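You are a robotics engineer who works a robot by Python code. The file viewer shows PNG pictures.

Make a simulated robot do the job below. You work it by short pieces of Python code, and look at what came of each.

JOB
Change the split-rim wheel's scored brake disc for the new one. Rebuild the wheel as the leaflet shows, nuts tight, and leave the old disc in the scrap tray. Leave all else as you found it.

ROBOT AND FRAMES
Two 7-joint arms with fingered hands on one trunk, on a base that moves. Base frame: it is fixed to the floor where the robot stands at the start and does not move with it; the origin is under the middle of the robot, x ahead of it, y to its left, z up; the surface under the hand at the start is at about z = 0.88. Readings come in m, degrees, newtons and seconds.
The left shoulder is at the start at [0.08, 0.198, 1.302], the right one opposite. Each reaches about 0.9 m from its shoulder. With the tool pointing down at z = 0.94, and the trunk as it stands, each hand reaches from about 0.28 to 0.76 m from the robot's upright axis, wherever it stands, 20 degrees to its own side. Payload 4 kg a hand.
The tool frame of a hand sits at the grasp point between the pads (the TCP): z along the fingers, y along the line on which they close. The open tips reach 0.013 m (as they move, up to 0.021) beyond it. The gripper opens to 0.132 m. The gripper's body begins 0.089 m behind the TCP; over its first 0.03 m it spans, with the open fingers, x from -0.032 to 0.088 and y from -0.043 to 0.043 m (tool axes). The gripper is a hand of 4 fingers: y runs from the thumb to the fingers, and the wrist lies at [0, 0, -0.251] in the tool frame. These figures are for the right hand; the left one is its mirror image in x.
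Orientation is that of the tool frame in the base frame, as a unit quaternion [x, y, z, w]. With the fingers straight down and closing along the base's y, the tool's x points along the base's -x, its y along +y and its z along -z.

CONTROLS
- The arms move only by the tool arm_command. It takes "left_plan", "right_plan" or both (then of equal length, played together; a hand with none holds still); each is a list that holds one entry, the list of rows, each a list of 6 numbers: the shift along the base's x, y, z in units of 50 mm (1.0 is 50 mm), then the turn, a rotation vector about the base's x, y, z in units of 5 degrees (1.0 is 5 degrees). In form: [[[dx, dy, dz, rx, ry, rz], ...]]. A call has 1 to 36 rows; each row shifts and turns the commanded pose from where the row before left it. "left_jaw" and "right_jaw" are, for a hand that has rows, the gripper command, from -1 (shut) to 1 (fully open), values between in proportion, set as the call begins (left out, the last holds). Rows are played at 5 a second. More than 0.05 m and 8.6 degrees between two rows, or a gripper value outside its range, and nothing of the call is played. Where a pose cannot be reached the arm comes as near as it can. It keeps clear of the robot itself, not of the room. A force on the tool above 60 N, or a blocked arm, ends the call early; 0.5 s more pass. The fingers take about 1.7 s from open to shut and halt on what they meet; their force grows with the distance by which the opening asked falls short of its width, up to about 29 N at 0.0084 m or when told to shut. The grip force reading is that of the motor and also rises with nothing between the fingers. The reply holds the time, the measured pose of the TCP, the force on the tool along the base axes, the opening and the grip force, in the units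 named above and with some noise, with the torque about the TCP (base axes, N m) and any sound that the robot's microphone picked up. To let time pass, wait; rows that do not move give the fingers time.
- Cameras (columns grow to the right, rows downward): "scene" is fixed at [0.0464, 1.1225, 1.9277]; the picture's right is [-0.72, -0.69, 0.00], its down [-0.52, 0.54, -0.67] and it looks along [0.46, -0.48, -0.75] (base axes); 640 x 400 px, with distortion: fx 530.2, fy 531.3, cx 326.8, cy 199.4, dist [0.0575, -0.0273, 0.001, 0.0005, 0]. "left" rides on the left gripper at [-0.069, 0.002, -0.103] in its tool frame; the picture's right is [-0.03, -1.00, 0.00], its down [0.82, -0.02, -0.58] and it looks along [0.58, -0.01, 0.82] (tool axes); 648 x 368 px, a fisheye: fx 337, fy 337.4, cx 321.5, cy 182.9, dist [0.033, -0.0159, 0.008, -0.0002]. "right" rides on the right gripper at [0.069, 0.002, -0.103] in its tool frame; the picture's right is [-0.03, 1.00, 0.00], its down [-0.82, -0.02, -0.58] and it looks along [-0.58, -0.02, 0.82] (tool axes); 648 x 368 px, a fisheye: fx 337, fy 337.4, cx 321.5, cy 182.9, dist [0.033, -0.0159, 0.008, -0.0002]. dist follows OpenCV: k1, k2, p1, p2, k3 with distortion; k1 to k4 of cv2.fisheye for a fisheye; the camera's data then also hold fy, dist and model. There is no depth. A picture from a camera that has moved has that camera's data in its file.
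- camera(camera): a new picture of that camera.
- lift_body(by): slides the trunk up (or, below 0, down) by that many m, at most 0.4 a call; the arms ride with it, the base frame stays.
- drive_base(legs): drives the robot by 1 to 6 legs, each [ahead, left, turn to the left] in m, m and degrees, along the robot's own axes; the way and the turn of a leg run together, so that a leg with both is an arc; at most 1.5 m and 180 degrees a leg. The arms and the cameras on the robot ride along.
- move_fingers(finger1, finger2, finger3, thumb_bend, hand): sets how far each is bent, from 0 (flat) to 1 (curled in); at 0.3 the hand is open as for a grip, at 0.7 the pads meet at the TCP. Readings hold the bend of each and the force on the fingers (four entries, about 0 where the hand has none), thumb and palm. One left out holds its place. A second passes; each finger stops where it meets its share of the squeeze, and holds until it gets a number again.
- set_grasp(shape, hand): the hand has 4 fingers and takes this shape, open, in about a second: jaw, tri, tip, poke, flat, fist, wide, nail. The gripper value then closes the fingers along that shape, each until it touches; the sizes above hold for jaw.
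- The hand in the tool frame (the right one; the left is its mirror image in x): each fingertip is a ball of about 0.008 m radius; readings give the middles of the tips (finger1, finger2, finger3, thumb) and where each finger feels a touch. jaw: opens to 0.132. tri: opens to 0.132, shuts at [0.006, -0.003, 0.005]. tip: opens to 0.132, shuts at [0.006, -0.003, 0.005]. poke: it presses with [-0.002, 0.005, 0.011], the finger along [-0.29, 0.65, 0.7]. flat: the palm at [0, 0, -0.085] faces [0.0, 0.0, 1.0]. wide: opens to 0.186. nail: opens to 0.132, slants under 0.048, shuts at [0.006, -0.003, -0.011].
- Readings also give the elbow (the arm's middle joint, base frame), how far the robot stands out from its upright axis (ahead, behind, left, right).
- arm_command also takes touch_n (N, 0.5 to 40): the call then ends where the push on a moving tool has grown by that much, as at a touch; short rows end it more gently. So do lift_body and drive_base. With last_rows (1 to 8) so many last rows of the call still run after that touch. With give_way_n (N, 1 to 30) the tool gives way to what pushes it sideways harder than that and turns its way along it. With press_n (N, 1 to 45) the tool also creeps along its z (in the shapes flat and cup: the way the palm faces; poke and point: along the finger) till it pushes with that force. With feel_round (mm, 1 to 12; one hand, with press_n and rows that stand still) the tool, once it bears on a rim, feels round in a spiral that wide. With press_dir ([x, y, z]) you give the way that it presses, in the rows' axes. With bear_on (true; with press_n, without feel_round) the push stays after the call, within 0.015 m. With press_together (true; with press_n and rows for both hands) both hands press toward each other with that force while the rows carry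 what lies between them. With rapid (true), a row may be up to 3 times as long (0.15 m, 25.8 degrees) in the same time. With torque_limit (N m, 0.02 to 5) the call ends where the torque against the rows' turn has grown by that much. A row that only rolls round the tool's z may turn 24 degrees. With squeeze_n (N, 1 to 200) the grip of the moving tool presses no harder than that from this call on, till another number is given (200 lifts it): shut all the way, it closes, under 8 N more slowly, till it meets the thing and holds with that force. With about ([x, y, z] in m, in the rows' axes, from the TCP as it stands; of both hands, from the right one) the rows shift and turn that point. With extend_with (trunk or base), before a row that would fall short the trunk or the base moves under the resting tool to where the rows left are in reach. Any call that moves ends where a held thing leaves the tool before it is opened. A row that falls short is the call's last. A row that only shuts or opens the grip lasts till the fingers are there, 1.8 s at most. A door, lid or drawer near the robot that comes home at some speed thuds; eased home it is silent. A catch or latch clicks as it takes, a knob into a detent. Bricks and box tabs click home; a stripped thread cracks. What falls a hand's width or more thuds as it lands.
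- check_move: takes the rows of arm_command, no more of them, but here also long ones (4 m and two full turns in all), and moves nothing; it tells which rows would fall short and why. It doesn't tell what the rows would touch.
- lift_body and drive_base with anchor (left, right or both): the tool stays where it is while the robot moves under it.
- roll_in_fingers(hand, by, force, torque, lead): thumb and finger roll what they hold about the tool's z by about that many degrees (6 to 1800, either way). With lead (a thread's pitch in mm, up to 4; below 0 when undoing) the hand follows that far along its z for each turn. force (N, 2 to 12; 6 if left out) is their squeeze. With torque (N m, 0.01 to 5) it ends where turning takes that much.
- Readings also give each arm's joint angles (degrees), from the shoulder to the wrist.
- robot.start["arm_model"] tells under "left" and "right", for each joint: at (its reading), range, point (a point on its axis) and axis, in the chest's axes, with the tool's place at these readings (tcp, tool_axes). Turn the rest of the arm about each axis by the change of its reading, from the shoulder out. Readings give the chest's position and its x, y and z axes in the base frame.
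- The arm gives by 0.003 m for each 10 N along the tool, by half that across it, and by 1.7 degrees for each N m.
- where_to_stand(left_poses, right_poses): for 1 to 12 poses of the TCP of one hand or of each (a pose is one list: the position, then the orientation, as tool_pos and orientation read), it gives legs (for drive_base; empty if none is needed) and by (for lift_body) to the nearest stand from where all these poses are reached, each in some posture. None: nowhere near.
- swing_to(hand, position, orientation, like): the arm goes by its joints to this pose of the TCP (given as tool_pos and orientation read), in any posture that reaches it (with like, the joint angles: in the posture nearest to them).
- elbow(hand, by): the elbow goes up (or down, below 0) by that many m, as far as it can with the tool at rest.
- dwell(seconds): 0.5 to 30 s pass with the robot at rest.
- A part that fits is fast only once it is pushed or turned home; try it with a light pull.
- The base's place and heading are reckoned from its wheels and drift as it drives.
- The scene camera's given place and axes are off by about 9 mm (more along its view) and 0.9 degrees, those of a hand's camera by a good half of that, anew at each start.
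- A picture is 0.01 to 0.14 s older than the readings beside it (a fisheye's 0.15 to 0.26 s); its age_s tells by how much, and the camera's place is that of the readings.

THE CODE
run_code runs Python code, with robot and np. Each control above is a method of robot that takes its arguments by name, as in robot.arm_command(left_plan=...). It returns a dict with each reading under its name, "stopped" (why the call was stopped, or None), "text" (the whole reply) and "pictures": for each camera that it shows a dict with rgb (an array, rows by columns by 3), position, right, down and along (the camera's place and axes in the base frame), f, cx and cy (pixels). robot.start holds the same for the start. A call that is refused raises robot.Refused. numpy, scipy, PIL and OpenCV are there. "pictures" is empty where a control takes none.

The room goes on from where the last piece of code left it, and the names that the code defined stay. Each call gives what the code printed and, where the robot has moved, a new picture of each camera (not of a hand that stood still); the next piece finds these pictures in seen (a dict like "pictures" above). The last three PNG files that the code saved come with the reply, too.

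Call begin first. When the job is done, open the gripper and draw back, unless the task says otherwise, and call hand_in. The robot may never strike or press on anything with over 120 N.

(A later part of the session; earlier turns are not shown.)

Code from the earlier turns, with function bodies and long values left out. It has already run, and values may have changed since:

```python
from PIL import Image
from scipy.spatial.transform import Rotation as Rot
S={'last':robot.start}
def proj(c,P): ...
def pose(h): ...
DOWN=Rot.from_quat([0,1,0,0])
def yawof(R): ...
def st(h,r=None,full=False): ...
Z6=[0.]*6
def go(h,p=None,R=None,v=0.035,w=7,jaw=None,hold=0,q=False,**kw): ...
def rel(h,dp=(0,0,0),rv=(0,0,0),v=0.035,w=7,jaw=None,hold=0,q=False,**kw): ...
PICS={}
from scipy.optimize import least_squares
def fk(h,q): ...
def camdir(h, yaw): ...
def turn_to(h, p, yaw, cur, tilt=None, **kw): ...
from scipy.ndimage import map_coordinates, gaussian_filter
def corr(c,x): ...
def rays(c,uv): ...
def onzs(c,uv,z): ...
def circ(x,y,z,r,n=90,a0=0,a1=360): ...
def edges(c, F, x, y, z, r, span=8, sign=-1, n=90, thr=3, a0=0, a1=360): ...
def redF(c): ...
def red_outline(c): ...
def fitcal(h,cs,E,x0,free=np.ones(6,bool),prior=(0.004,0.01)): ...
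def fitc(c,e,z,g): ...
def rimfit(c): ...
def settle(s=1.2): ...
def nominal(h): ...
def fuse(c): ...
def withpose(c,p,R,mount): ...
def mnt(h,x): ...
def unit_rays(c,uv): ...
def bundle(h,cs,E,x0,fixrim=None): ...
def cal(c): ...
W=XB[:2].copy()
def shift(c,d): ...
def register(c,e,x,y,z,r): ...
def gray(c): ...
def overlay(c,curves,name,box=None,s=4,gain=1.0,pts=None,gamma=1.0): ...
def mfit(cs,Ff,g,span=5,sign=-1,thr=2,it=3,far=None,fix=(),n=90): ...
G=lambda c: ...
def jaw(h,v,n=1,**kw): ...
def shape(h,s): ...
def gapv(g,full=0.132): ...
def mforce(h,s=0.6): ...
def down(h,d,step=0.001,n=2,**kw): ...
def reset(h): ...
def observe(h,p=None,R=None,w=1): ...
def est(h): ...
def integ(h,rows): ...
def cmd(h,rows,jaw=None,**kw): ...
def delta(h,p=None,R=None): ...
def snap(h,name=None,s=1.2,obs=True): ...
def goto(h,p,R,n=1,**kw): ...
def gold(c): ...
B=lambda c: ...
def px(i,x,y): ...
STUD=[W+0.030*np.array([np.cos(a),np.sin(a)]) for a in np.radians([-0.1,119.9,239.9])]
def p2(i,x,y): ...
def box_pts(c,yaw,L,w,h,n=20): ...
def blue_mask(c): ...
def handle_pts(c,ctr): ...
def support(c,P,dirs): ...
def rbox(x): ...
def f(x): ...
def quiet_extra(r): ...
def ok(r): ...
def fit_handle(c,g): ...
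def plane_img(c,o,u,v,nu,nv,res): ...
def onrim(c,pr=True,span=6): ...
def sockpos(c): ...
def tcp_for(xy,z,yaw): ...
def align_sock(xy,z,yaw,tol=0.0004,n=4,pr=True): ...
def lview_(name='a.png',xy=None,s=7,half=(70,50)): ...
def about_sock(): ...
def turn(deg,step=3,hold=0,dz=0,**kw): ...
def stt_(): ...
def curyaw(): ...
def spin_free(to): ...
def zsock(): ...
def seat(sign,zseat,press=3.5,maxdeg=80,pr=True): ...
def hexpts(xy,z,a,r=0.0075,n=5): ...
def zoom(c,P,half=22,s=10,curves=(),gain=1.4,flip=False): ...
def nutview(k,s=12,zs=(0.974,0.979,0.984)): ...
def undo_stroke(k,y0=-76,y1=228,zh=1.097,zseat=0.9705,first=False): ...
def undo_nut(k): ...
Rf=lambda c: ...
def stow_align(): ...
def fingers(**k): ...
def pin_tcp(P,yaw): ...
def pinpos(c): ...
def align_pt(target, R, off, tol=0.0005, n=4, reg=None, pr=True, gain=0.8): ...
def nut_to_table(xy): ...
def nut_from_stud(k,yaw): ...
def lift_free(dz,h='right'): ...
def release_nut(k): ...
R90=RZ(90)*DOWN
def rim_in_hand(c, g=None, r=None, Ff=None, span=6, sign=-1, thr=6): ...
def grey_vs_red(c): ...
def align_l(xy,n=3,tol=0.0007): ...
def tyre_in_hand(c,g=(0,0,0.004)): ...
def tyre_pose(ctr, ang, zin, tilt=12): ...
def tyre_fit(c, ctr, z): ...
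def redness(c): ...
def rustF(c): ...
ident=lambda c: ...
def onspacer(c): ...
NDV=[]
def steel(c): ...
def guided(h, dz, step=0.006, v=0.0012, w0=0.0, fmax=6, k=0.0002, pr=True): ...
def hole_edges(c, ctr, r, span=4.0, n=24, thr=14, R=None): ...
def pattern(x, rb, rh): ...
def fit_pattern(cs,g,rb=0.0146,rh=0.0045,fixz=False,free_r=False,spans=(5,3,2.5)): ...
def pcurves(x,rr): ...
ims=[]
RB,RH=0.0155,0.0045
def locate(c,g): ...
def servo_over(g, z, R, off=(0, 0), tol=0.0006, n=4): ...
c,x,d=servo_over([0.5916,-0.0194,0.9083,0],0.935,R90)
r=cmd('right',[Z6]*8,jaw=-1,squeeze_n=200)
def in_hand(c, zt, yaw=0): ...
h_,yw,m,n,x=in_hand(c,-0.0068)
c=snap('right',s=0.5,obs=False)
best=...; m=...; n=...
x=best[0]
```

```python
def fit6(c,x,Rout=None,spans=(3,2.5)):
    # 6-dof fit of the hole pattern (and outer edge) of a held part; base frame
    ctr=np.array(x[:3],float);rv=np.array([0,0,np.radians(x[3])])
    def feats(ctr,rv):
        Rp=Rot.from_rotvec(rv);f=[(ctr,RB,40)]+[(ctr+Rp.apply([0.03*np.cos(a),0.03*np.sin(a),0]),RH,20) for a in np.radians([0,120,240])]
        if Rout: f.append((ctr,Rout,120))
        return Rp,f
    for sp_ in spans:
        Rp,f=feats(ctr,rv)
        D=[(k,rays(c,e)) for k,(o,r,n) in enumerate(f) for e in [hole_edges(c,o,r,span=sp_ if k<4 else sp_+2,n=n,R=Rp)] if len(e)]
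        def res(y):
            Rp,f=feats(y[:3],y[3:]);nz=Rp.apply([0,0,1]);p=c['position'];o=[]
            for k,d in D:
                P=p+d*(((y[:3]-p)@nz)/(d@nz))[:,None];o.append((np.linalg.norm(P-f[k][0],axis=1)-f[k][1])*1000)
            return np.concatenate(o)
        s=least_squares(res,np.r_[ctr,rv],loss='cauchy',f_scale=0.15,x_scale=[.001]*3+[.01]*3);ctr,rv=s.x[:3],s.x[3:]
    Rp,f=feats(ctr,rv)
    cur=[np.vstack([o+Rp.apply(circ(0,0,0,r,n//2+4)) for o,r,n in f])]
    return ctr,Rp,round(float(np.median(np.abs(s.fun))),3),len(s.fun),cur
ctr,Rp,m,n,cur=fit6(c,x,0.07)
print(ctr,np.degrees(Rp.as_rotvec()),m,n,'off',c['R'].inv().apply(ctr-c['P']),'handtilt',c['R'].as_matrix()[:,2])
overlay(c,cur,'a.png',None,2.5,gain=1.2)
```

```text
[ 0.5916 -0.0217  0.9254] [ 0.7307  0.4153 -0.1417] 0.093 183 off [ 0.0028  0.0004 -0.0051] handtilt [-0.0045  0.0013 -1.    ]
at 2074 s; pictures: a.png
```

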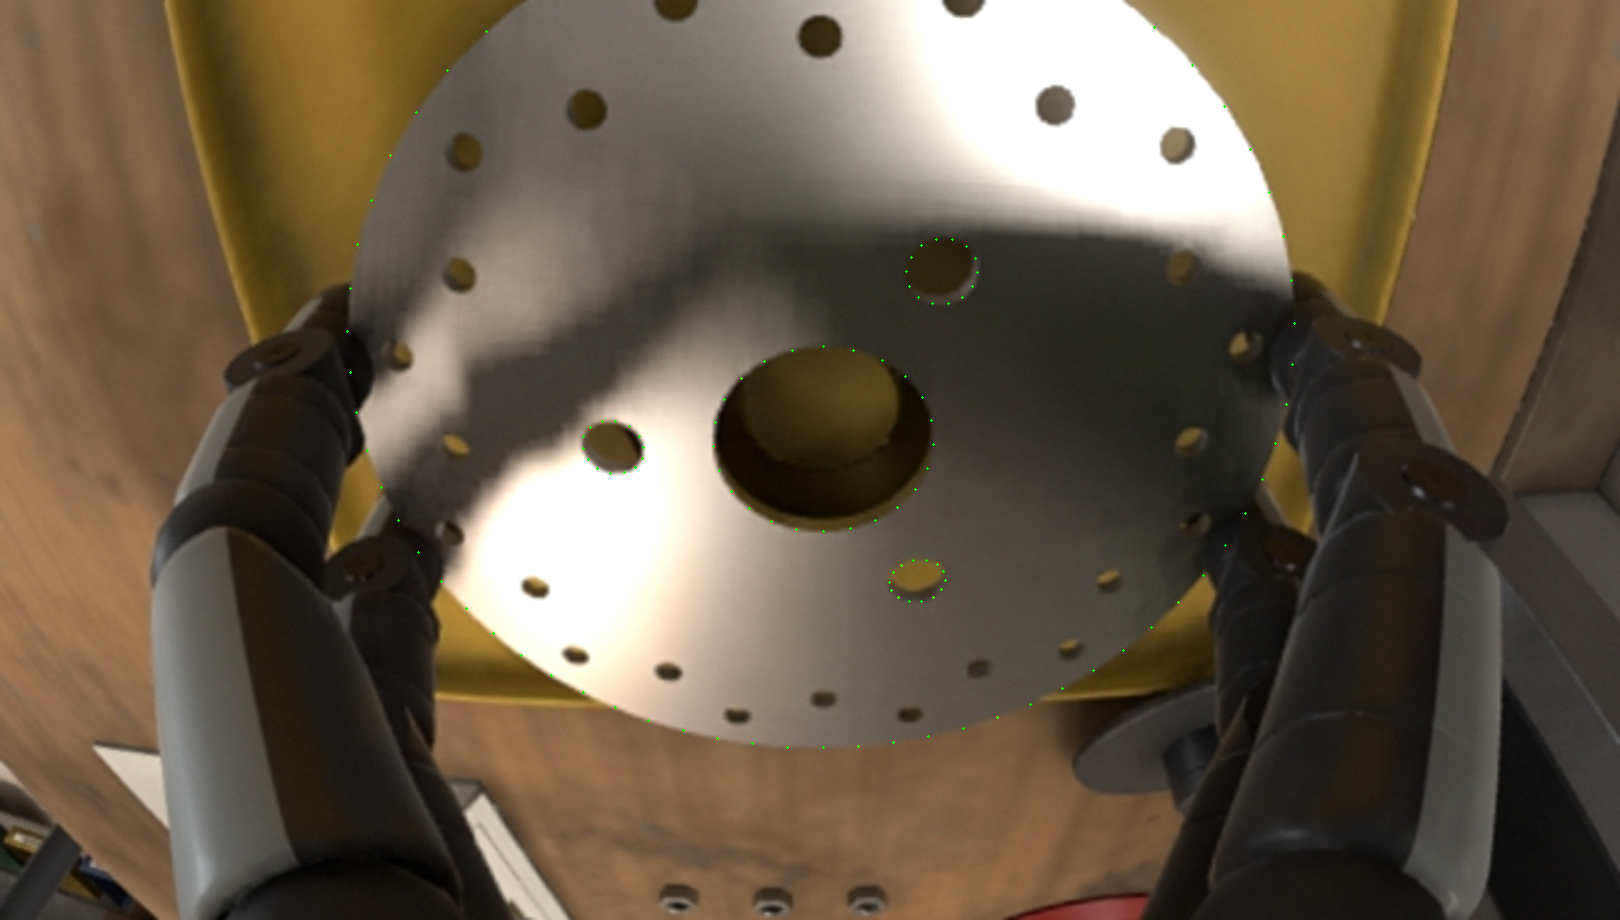

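```python
OFF=np.array([0.0029,0.0004,-0.0052])
ok(go('right',[0.585,-0.01,1.01],R90,v=0.02,q=True))
ok(go('right',[0.54,0.2,1.02],R90,v=0.035,q=True))
o=R90.apply(OFF);tgt=W-o[:2]
ok(go('right',[*tgt,1.02],R90,v=0.035,q=True))
ok(go('right',[*tgt,0.992],R90,v=0.008,q=True))
c=snap('right','nd1',s=1.0);st('right');print(S['last'].get('right_touch'))
o=c['P']+c['R'].apply(OFF);x,rr,m,n=fit_pattern([c],[*o,0],RB,RH,spans=(7,4,2.5))
ctr,Rp,m,n,cur=fit6(c,x,0.07)
print(ctr,np.degrees(Rp.as_rotvec()),m,n,'off',c['R'].inv().apply(ctr-c['P']),'handtilt',c['R'].as_matrix()[:,2])
hub=[circ(*W,0.987,0.005,20),circ(*W,0.9776,0.014,40)]+[circ(*s,0.9774,0.003,12) for s in STUD]
overlay(c,cur+[np.vstack(hub)],'a.png',(180,60,480,300),5,gain=1.3)
lview_('b.png',half=(110,70),s=6);
```

```text
t=2084 R p=[0.5413 0.6544 0.9921] yaw=89.8 z=[ 0.003 -0.    -1.   ] F=[-0.2, 0.8, -2.9] M=[0.0, 0.01, -0.02] gap=0.1269 grip=28.6 ff=[30.9, 29.4, 27.4, 0.0, 32.9, 0.0]
[[0.0187, 0.069, -0.0042], [-0.0172, 0.0672, -0.0056], [-0.0173, -0.0657, -0.0039], [0.0182, -0.0683, -0.0035]]
[0.5414 0.6521 0.9968] [ 1.1468  0.2124 -0.4798] 0.074 179 off [ 0.0034  0.0005 -0.0045] handtilt [ 0.0033  0.0004 -1.    ]
at 2084 s; pictures: scene, right, a.png, b.png
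```

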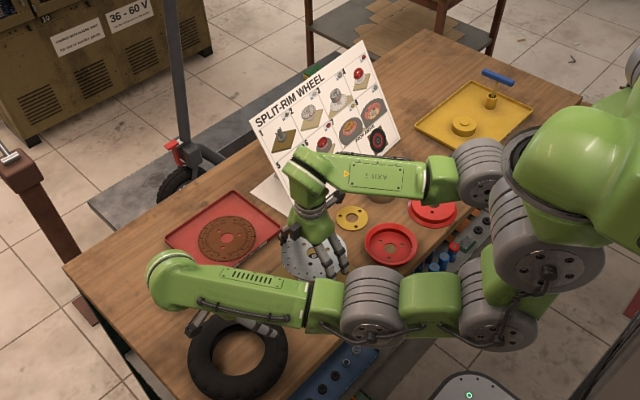

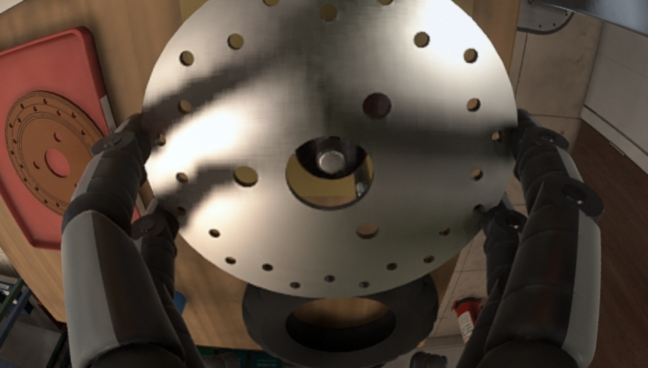

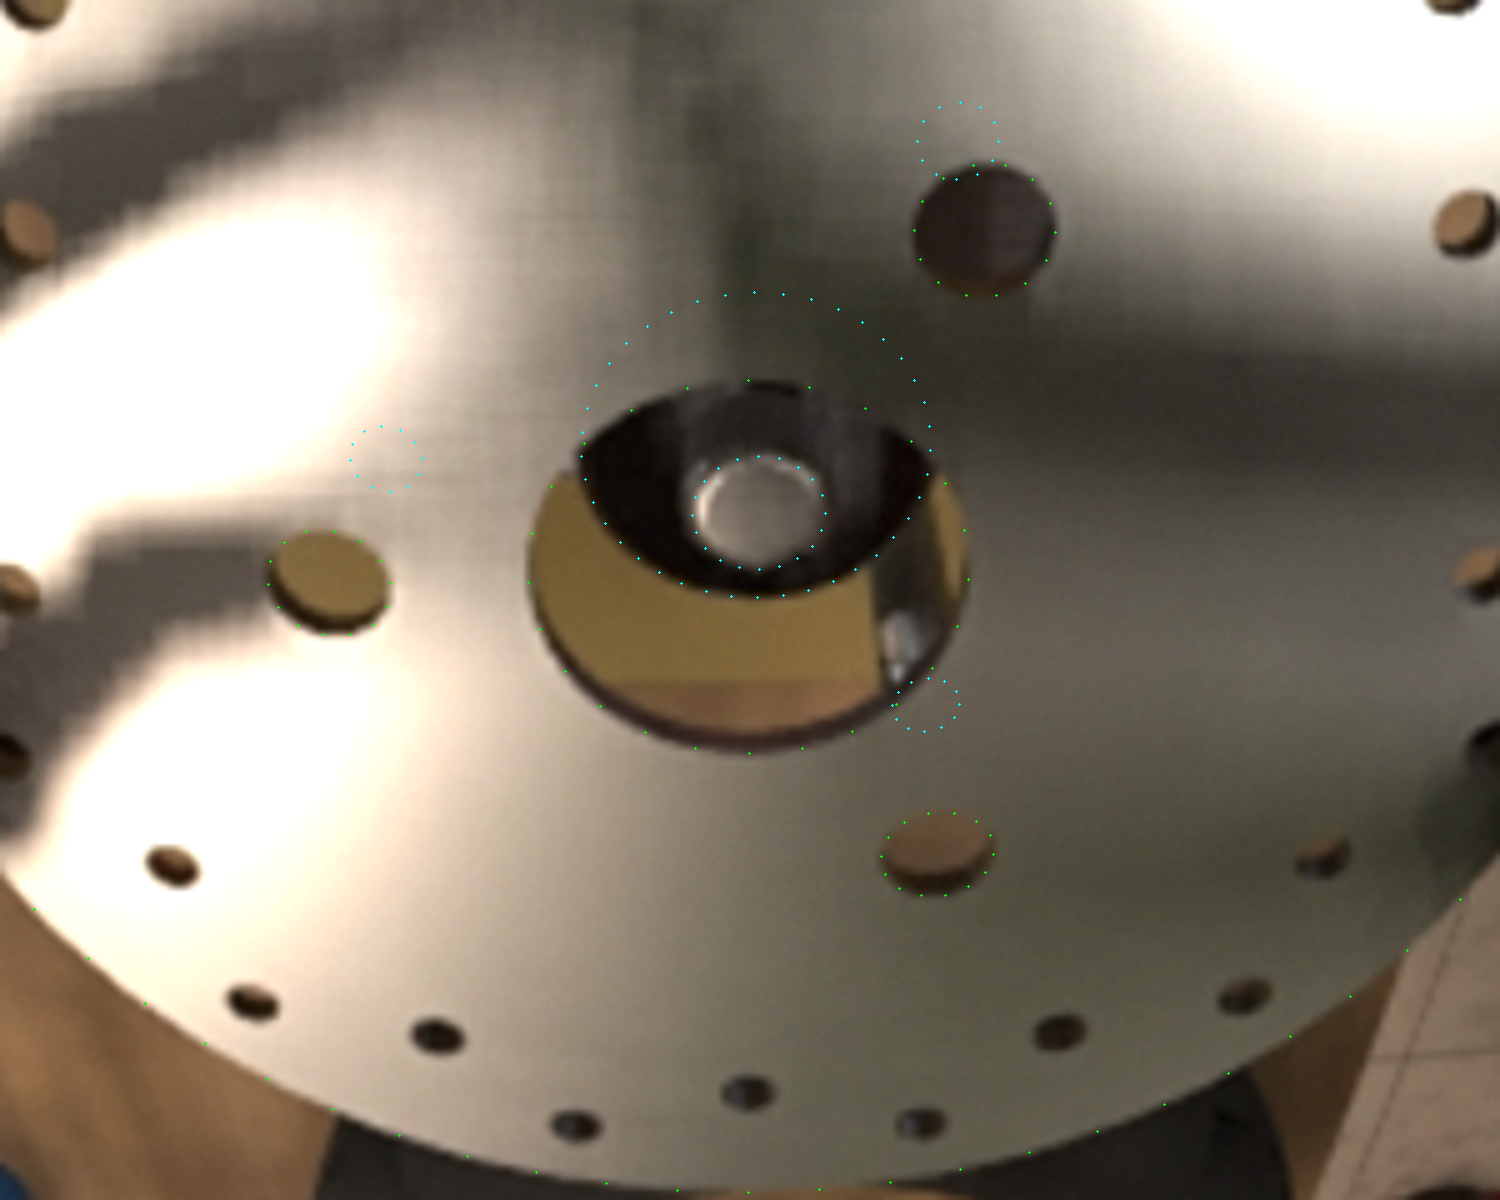

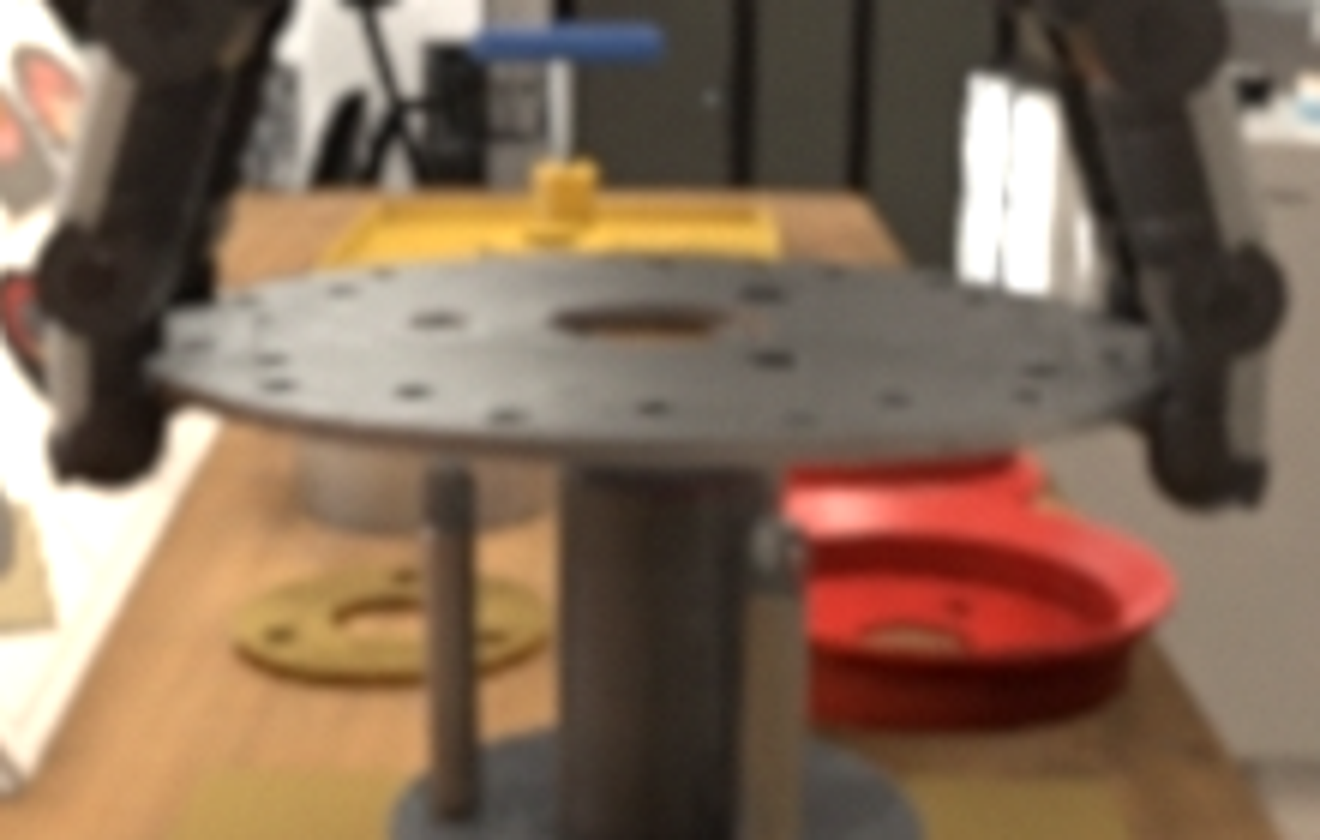

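```python
HUB=np.vstack([circ(*W,0.987,0.005,20),circ(*W,0.9776,0.014,40)]+[circ(*s,0.9774,0.003,12) for s in STUD])
def held(off,Rout=None,yaw=0,s=1.0,name='a.png',spans=(5,3,2.5)):
    c=snap('right',s=s);o=c['P']+c['R'].apply(off);x,rr,m,n=fit_pattern([c],[*o,yaw],RB,RH,spans=spans)
    ctr,Rp,m,n,cur=fit6(c,x,Rout);off2=c['R'].inv().apply(ctr-c['P'])
    print('part',ctr,'err mm',((W-ctr[:2])*1000).round(2),'rot',np.degrees(Rp.as_rotvec()).round(2),m,n,'off',off2,'F',c['F'])
    if name:
        u,v=proj(c,[ctr])[0];overlay(c,cur+[HUB],name,(u-130,v-110,u+130,v+90),5,gain=1.3)
    return c,ctr,Rp,off2
ok(rel('right',(-0.0008,0.0005,-0.012),rv=(-0.6,0,0.4),v=0.004,q=True))
c,ctr,Rp,OFF=held([0.0034,0.0005,-0.0045],0.07)
lview_('b.png',half=(110,70),s=6);
```

```text
part [0.5402 0.6526 0.9851] err mm [0.32 0.08] rot [0.61 0.14 0.08] 0.09 186 off [ 0.0034  0.0007 -0.0045] F [-0.06 -0.07 -3.17]
at 2086 s; pictures: scene, right, a.png, b.png
```

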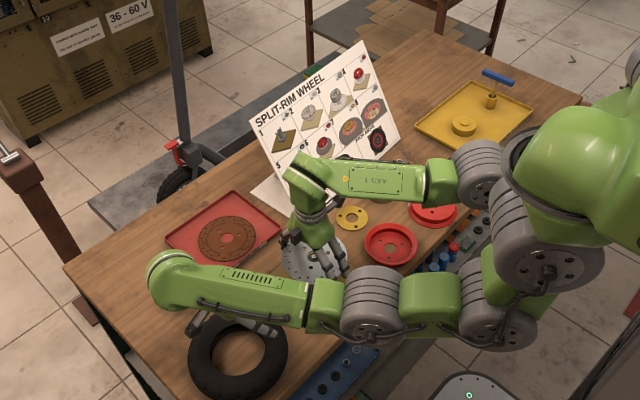

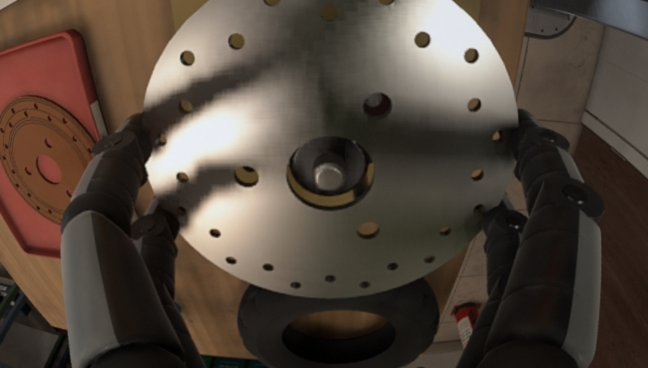

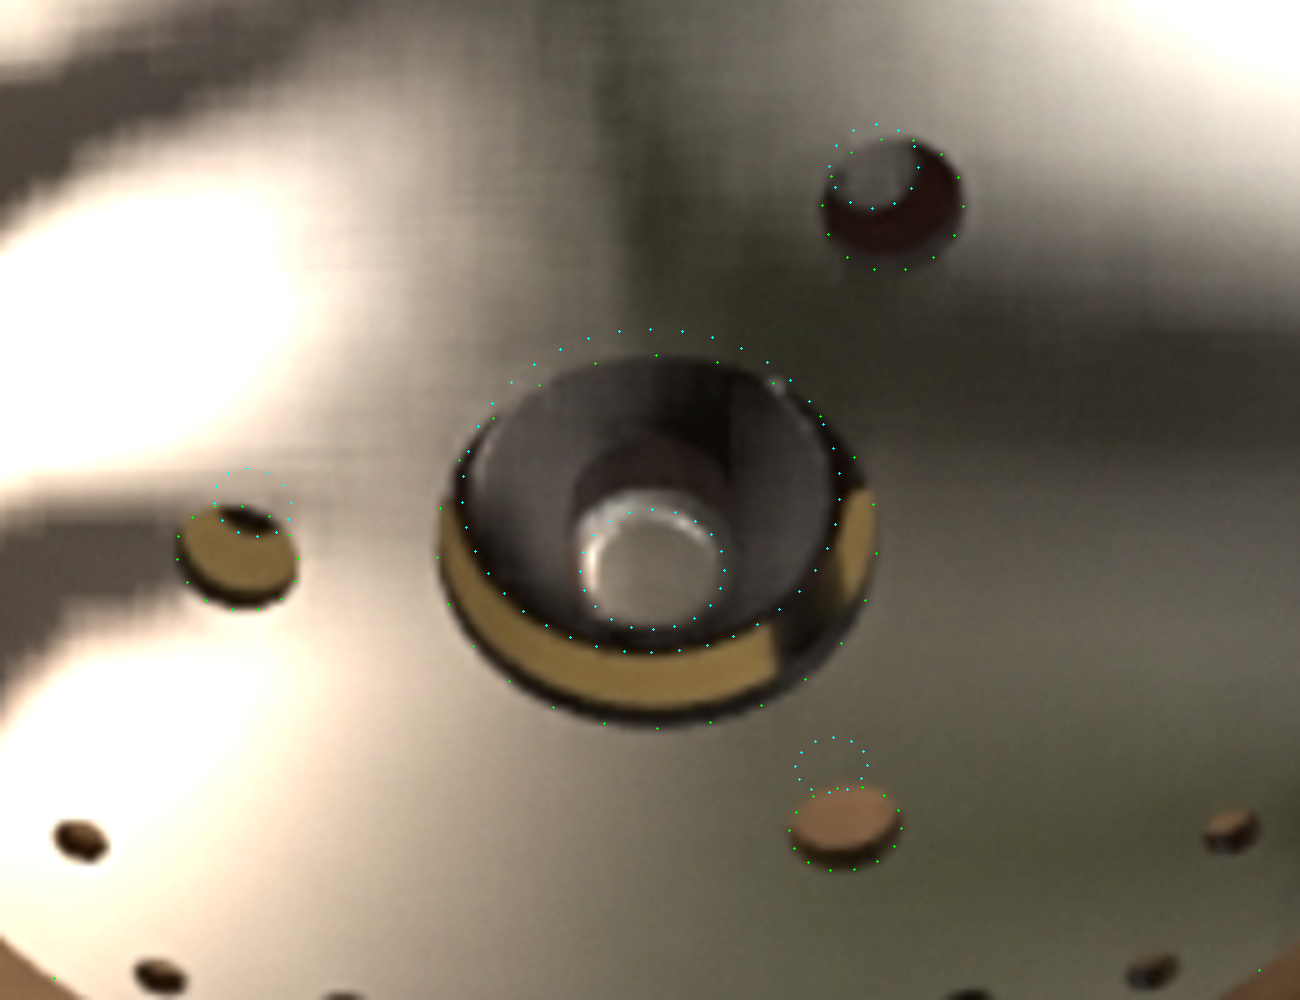

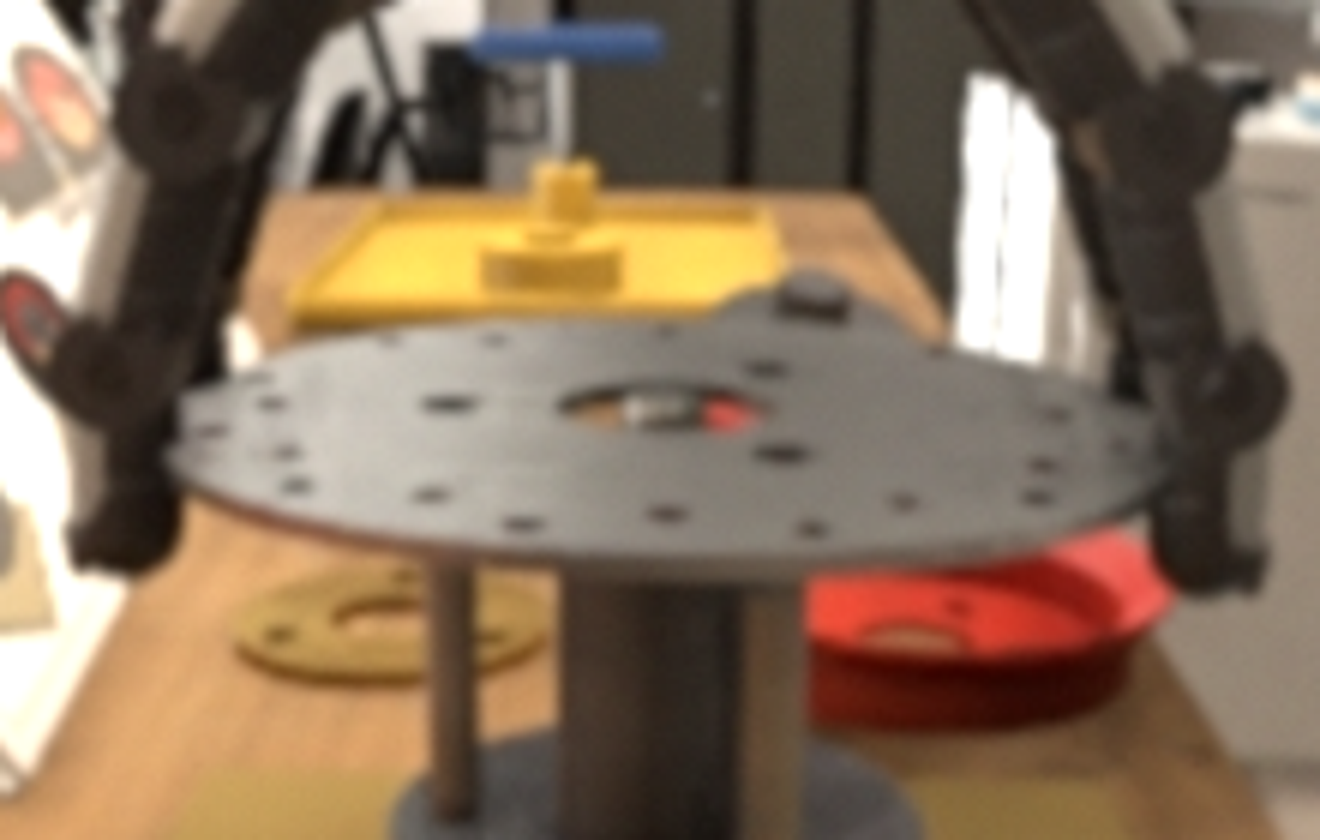

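```python
g=guided('right',-0.016,step=0.004,v=0.001,w0=-3.2,fmax=2.5)
print(g)
c,ctr,Rp,OFF=held(OFF,0.07,s=0.5)
lview_('b.png',half=(110,70),s=6);
```

```text
z [0.5414, 0.6563, 0.9767] F [-0.04 -0.01 -3.01] M [0.01, -0.02, -0.01] [-0.0046, -0.0056, -0.0039, -0.0042]
  z [0.541, 0.6555, 0.9732] F [ 0.27  0.04 -3.32] M [0.04, -0.01, -0.02] [-0.0046, -0.0049, -0.0032, -0.0045]
  z [0.5398, 0.6551, 0.9691] F [ 0.11  0.53 -3.36] M [-0.02, 0.02, -0.02] [-0.0037, -0.0046, -0.004, -0.0038]
  z [0.541, 0.6552, 0.9651] F [-0.17 -0.1  -3.05] M [0.02, -0.02, -0.05] [-0.0043, -0.0052, -0.0032, -0.0039]
True
part [0.5401 0.6517 0.9697] err mm [0.4  0.96] rot [0.79 0.17 0.07] 0.113 149 off [ 0.0036  0.0008 -0.0044] F [ 0.09 -0.14 -3.2 ]
at 2095 s; pictures: scene, right, a.png, b.png
```

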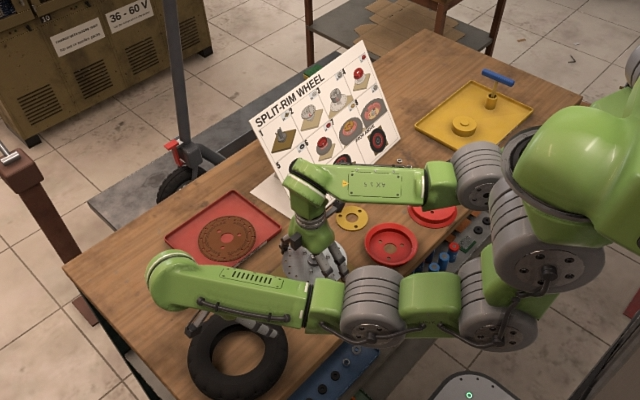

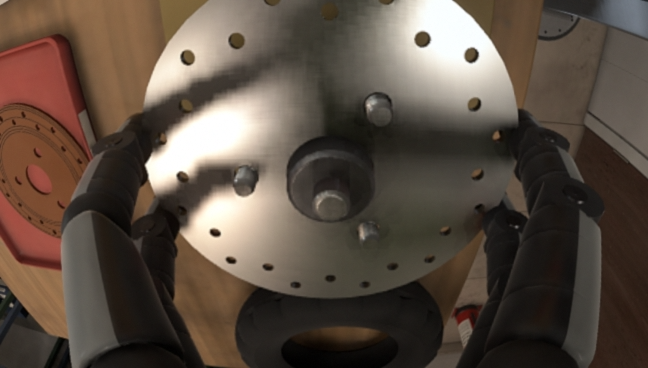

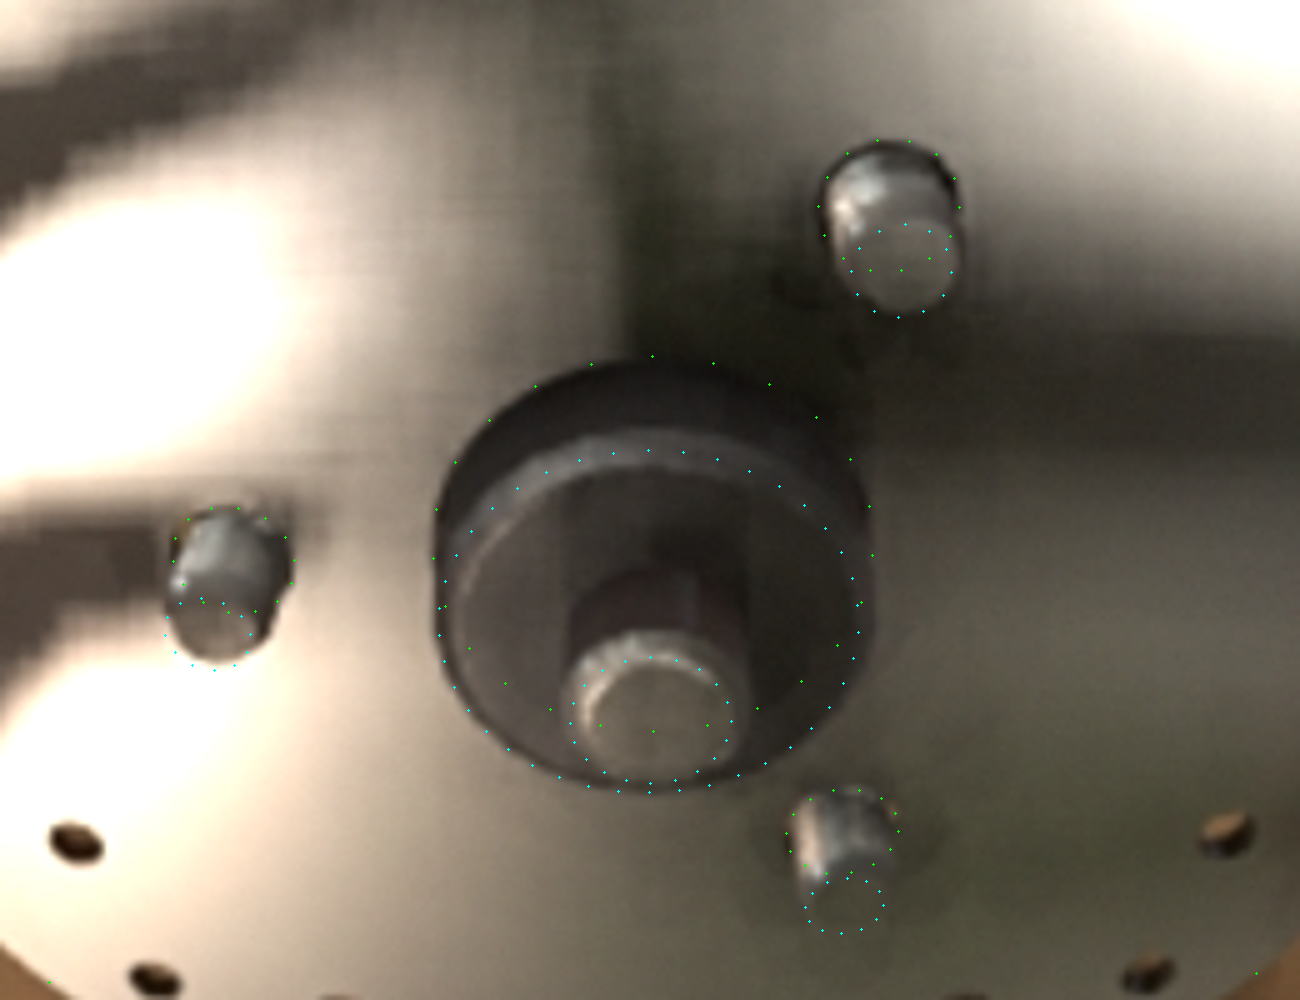

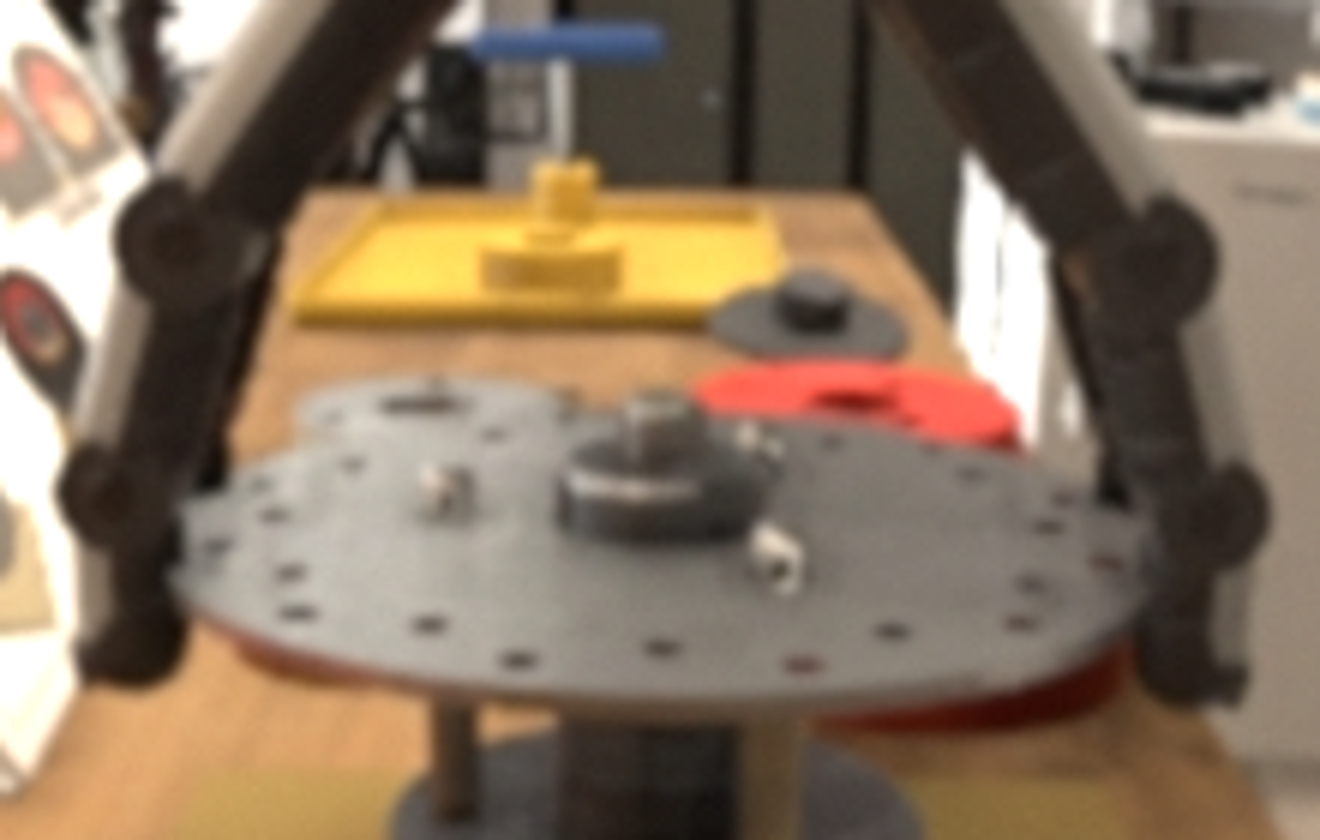

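```python
g=guided('right',-0.039,step=0.0065,v=0.0015,w0=-3.2,fmax=3)
print(g)
if g:
    r=down('right',0.010,0.0007,3.5)
c,ctr,Rp,OFF=held(OFF,0.07,s=0.6)
lview_('b.png',half=(110,110),s=5);
```

```text
z [0.5412, 0.656, 0.9575] F [-0.03 -0.08 -3.15] M [-0.01, -0.01, 0.01] [-0.0037, -0.0056, -0.0027, -0.0031]
  z [0.5398, 0.6563, 0.9509] F [ 0.17  0.59 -3.2 ] M [-0.01, 0.01, 0.03] [-0.0039, -0.0042, -0.0035, -0.0037]
  z [0.5398, 0.6554, 0.9449] F [-0.04  0.7  -2.96] M [0.0, 0.0, 0.0] [-0.0042, -0.0054, -0.0029, -0.0041]
  z [0.5415, 0.6568, 0.9389] F [-0.24  0.61 -2.99] M [0.01, -0.01, 0.01] [-0.004, -0.0049, -0.0029, -0.0041]
  z [0.5411, 0.6562, 0.9325] F [ 0.09  0.92 -2.78] M [0.02, -0.02, -0.01] [-0.0035, -0.0049, -0.0025, -0.0028]
  z [0.5414, 0.655, 0.926] F [-0.12  0.77 -2.92] M [0.05, 0.02, 0.02] [-0.004, -0.004, -0.0034, -0.0028]
True
   > stopped in row 8 (right hand): the force on the tool changed by as much as was asked; the commanded pose now lies on the row's line, as far along as the tool got
t=2110 R p=[0.5418 0.6563 0.9239] yaw=90.2 z=[ 0.007 -0.01  -1.   ] F=[-0.3, 0.7, -1.3] M=[-0.05, 0.03, 0.02] gap=0.1263 grip=29.4 ff=[31.3, 29.1, 24.6, 0.0, 35.9, 0.1] STOP=stopped in row 8 (right hand): the force on the tool changed by as much as was asked; the commanded pose now lies on the row's line, as far along as the tool got
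part [0.5404 0.652  0.9273] err mm [0.13 0.72] rot [ 0.18  0.15 -0.19] 0.083 110 off [ 0.0041  0.0007 -0.0041] F [-0.25  0.44 -1.49]
at 2111 s; pictures: scene, right, a.png, b.png
```

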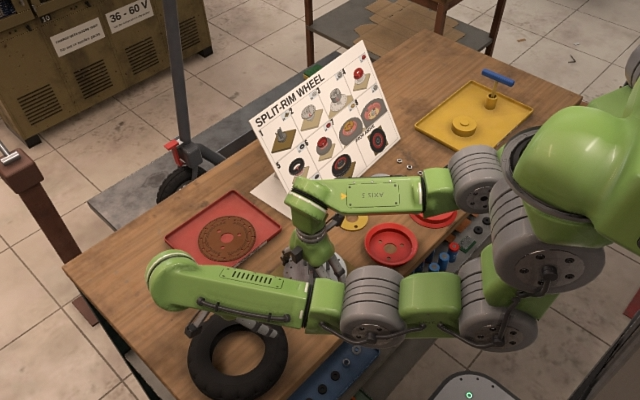

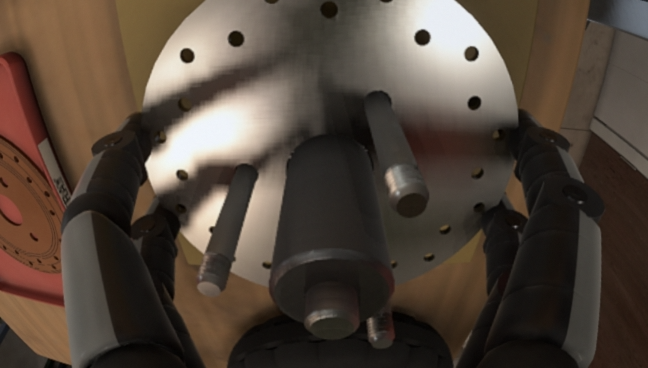

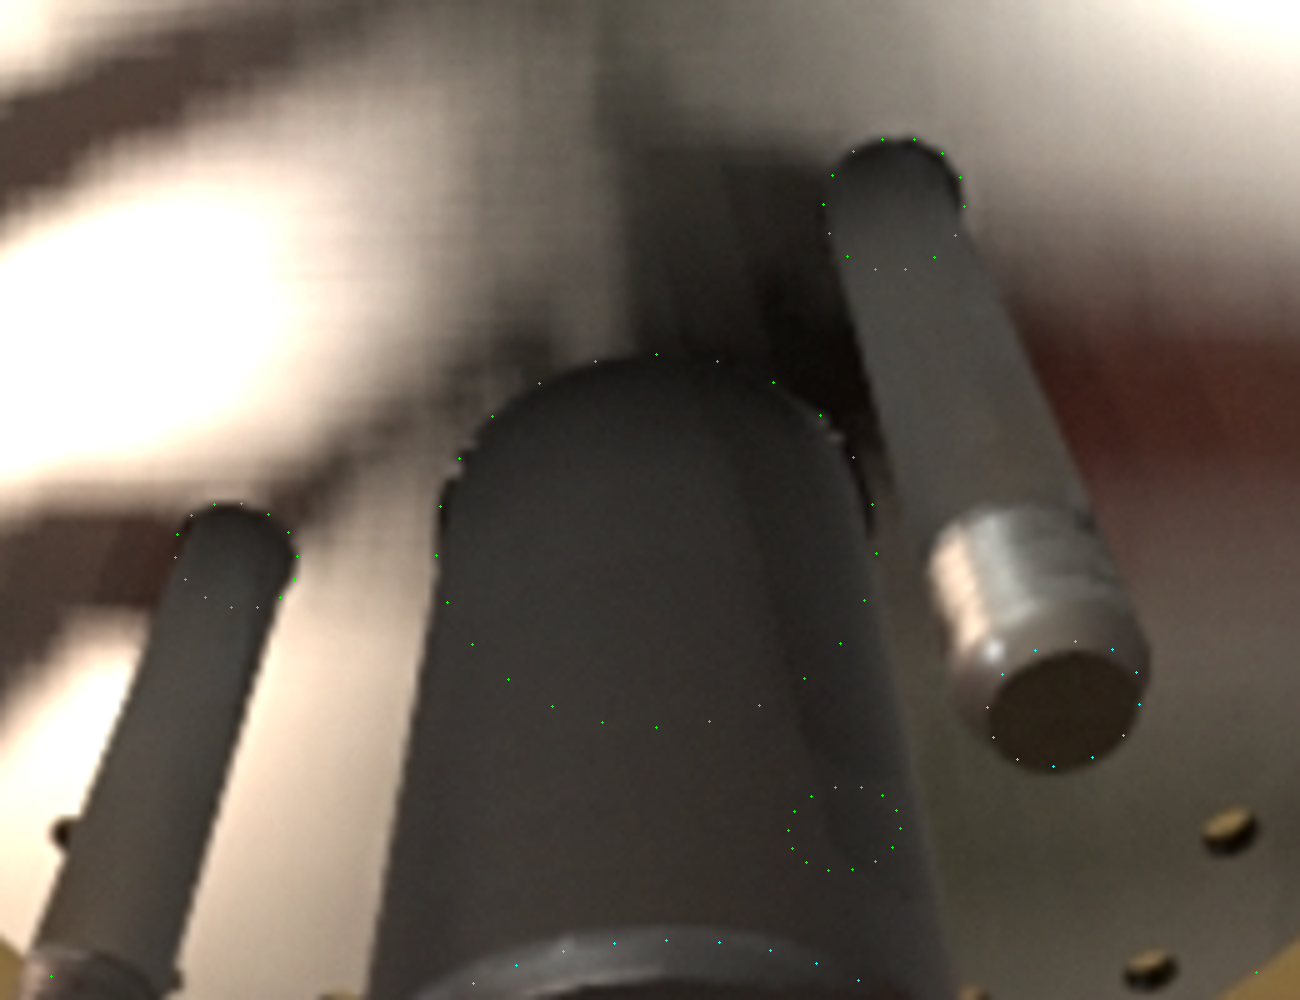

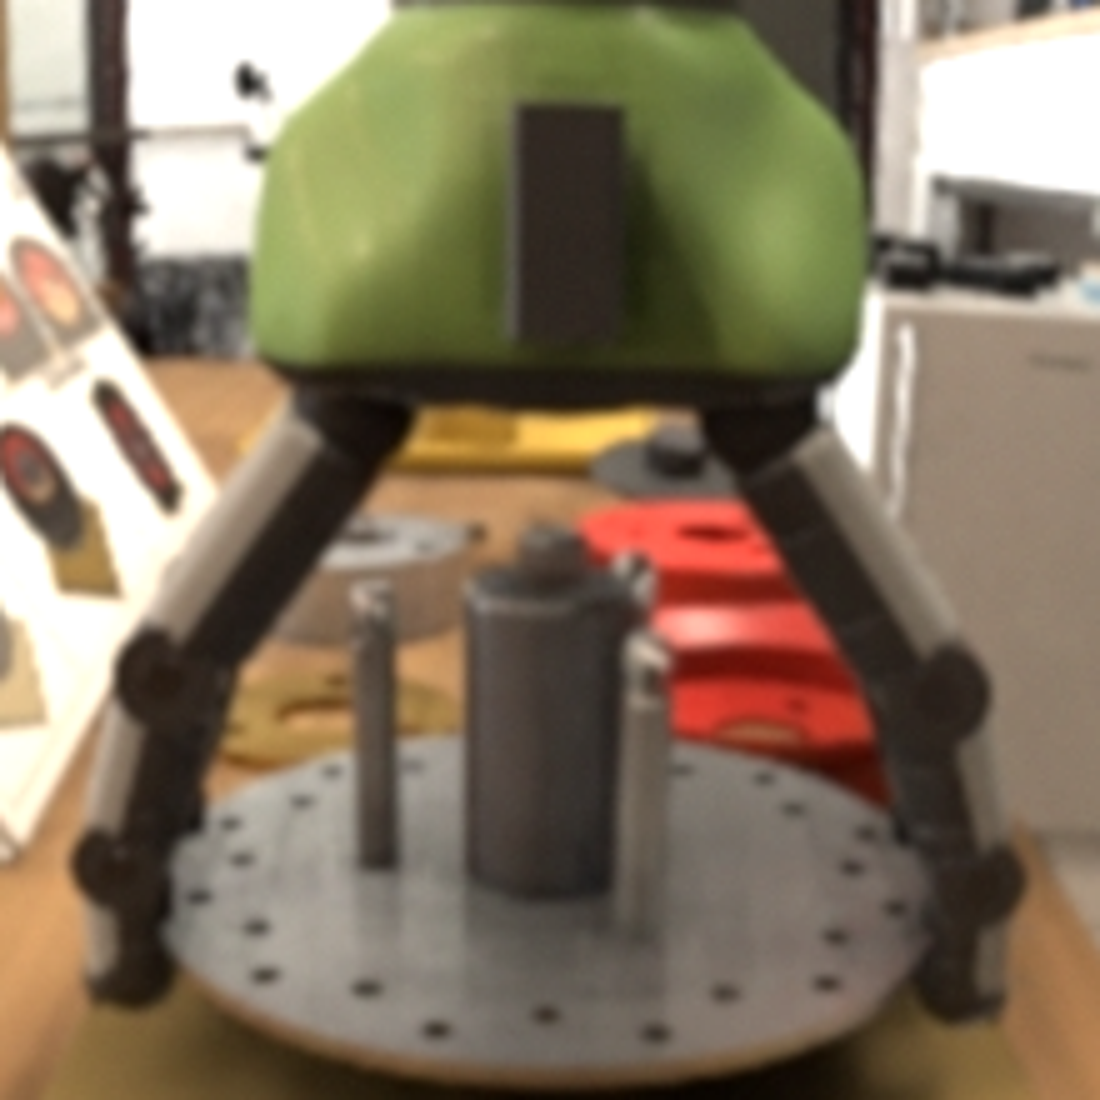

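```python
r=jaw('right',gapv(0.155,0.186),3);st('right')
r=settle(0.6);st('right')
lift_free(0.02);st('right')
ok(rel('right',(0,0,1.03-pose('right')[0][2]),v=0.012,q=True))
c=snap('right','newdisc_seated',s=0.8)
overlay(c,[HUB,circ(*W,0.9267,0.07)],'a.png',None,2.2,gain=1.2)
lview_('b.png',half=(110,110),s=5);
```

```text
t=2113 R p=[0.5415 0.6562 0.9238] yaw=90.2 z=[ 0.006 -0.008 -1.   ] F=[-0.3, -0.1, -0.1] M=[0.0, -0.01, 0.0] gap=0.1579 grip=0.1 ff=[0.0, 0.0, 0.1, 0.0, 0.0, 0.1]
t=2113 R p=[0.5415 0.6562 0.9238] yaw=90.2 z=[ 0.006 -0.008 -1.   ] F=[-0.1, -0.8, -0.1] M=[0.0, 0.03, 0.02] gap=0.1579 grip=0.2 ff=[0.0, 0.0, 0.1, 0.0, 0.0, 0.0]
t=2115 R p=[0.5395 0.6557 0.9432] yaw=90.2 z=[ 0.006 -0.008 -1.   ] F=[0.0, -0.2, -0.7] M=[0.02, 0.0, -0.03] gap=0.1579 grip=0.0 ff=[0.0, 0.0, 0.0, 0.1, 0.1, 0.1]
at 2118 s; pictures: scene, right, a.png, b.png
```

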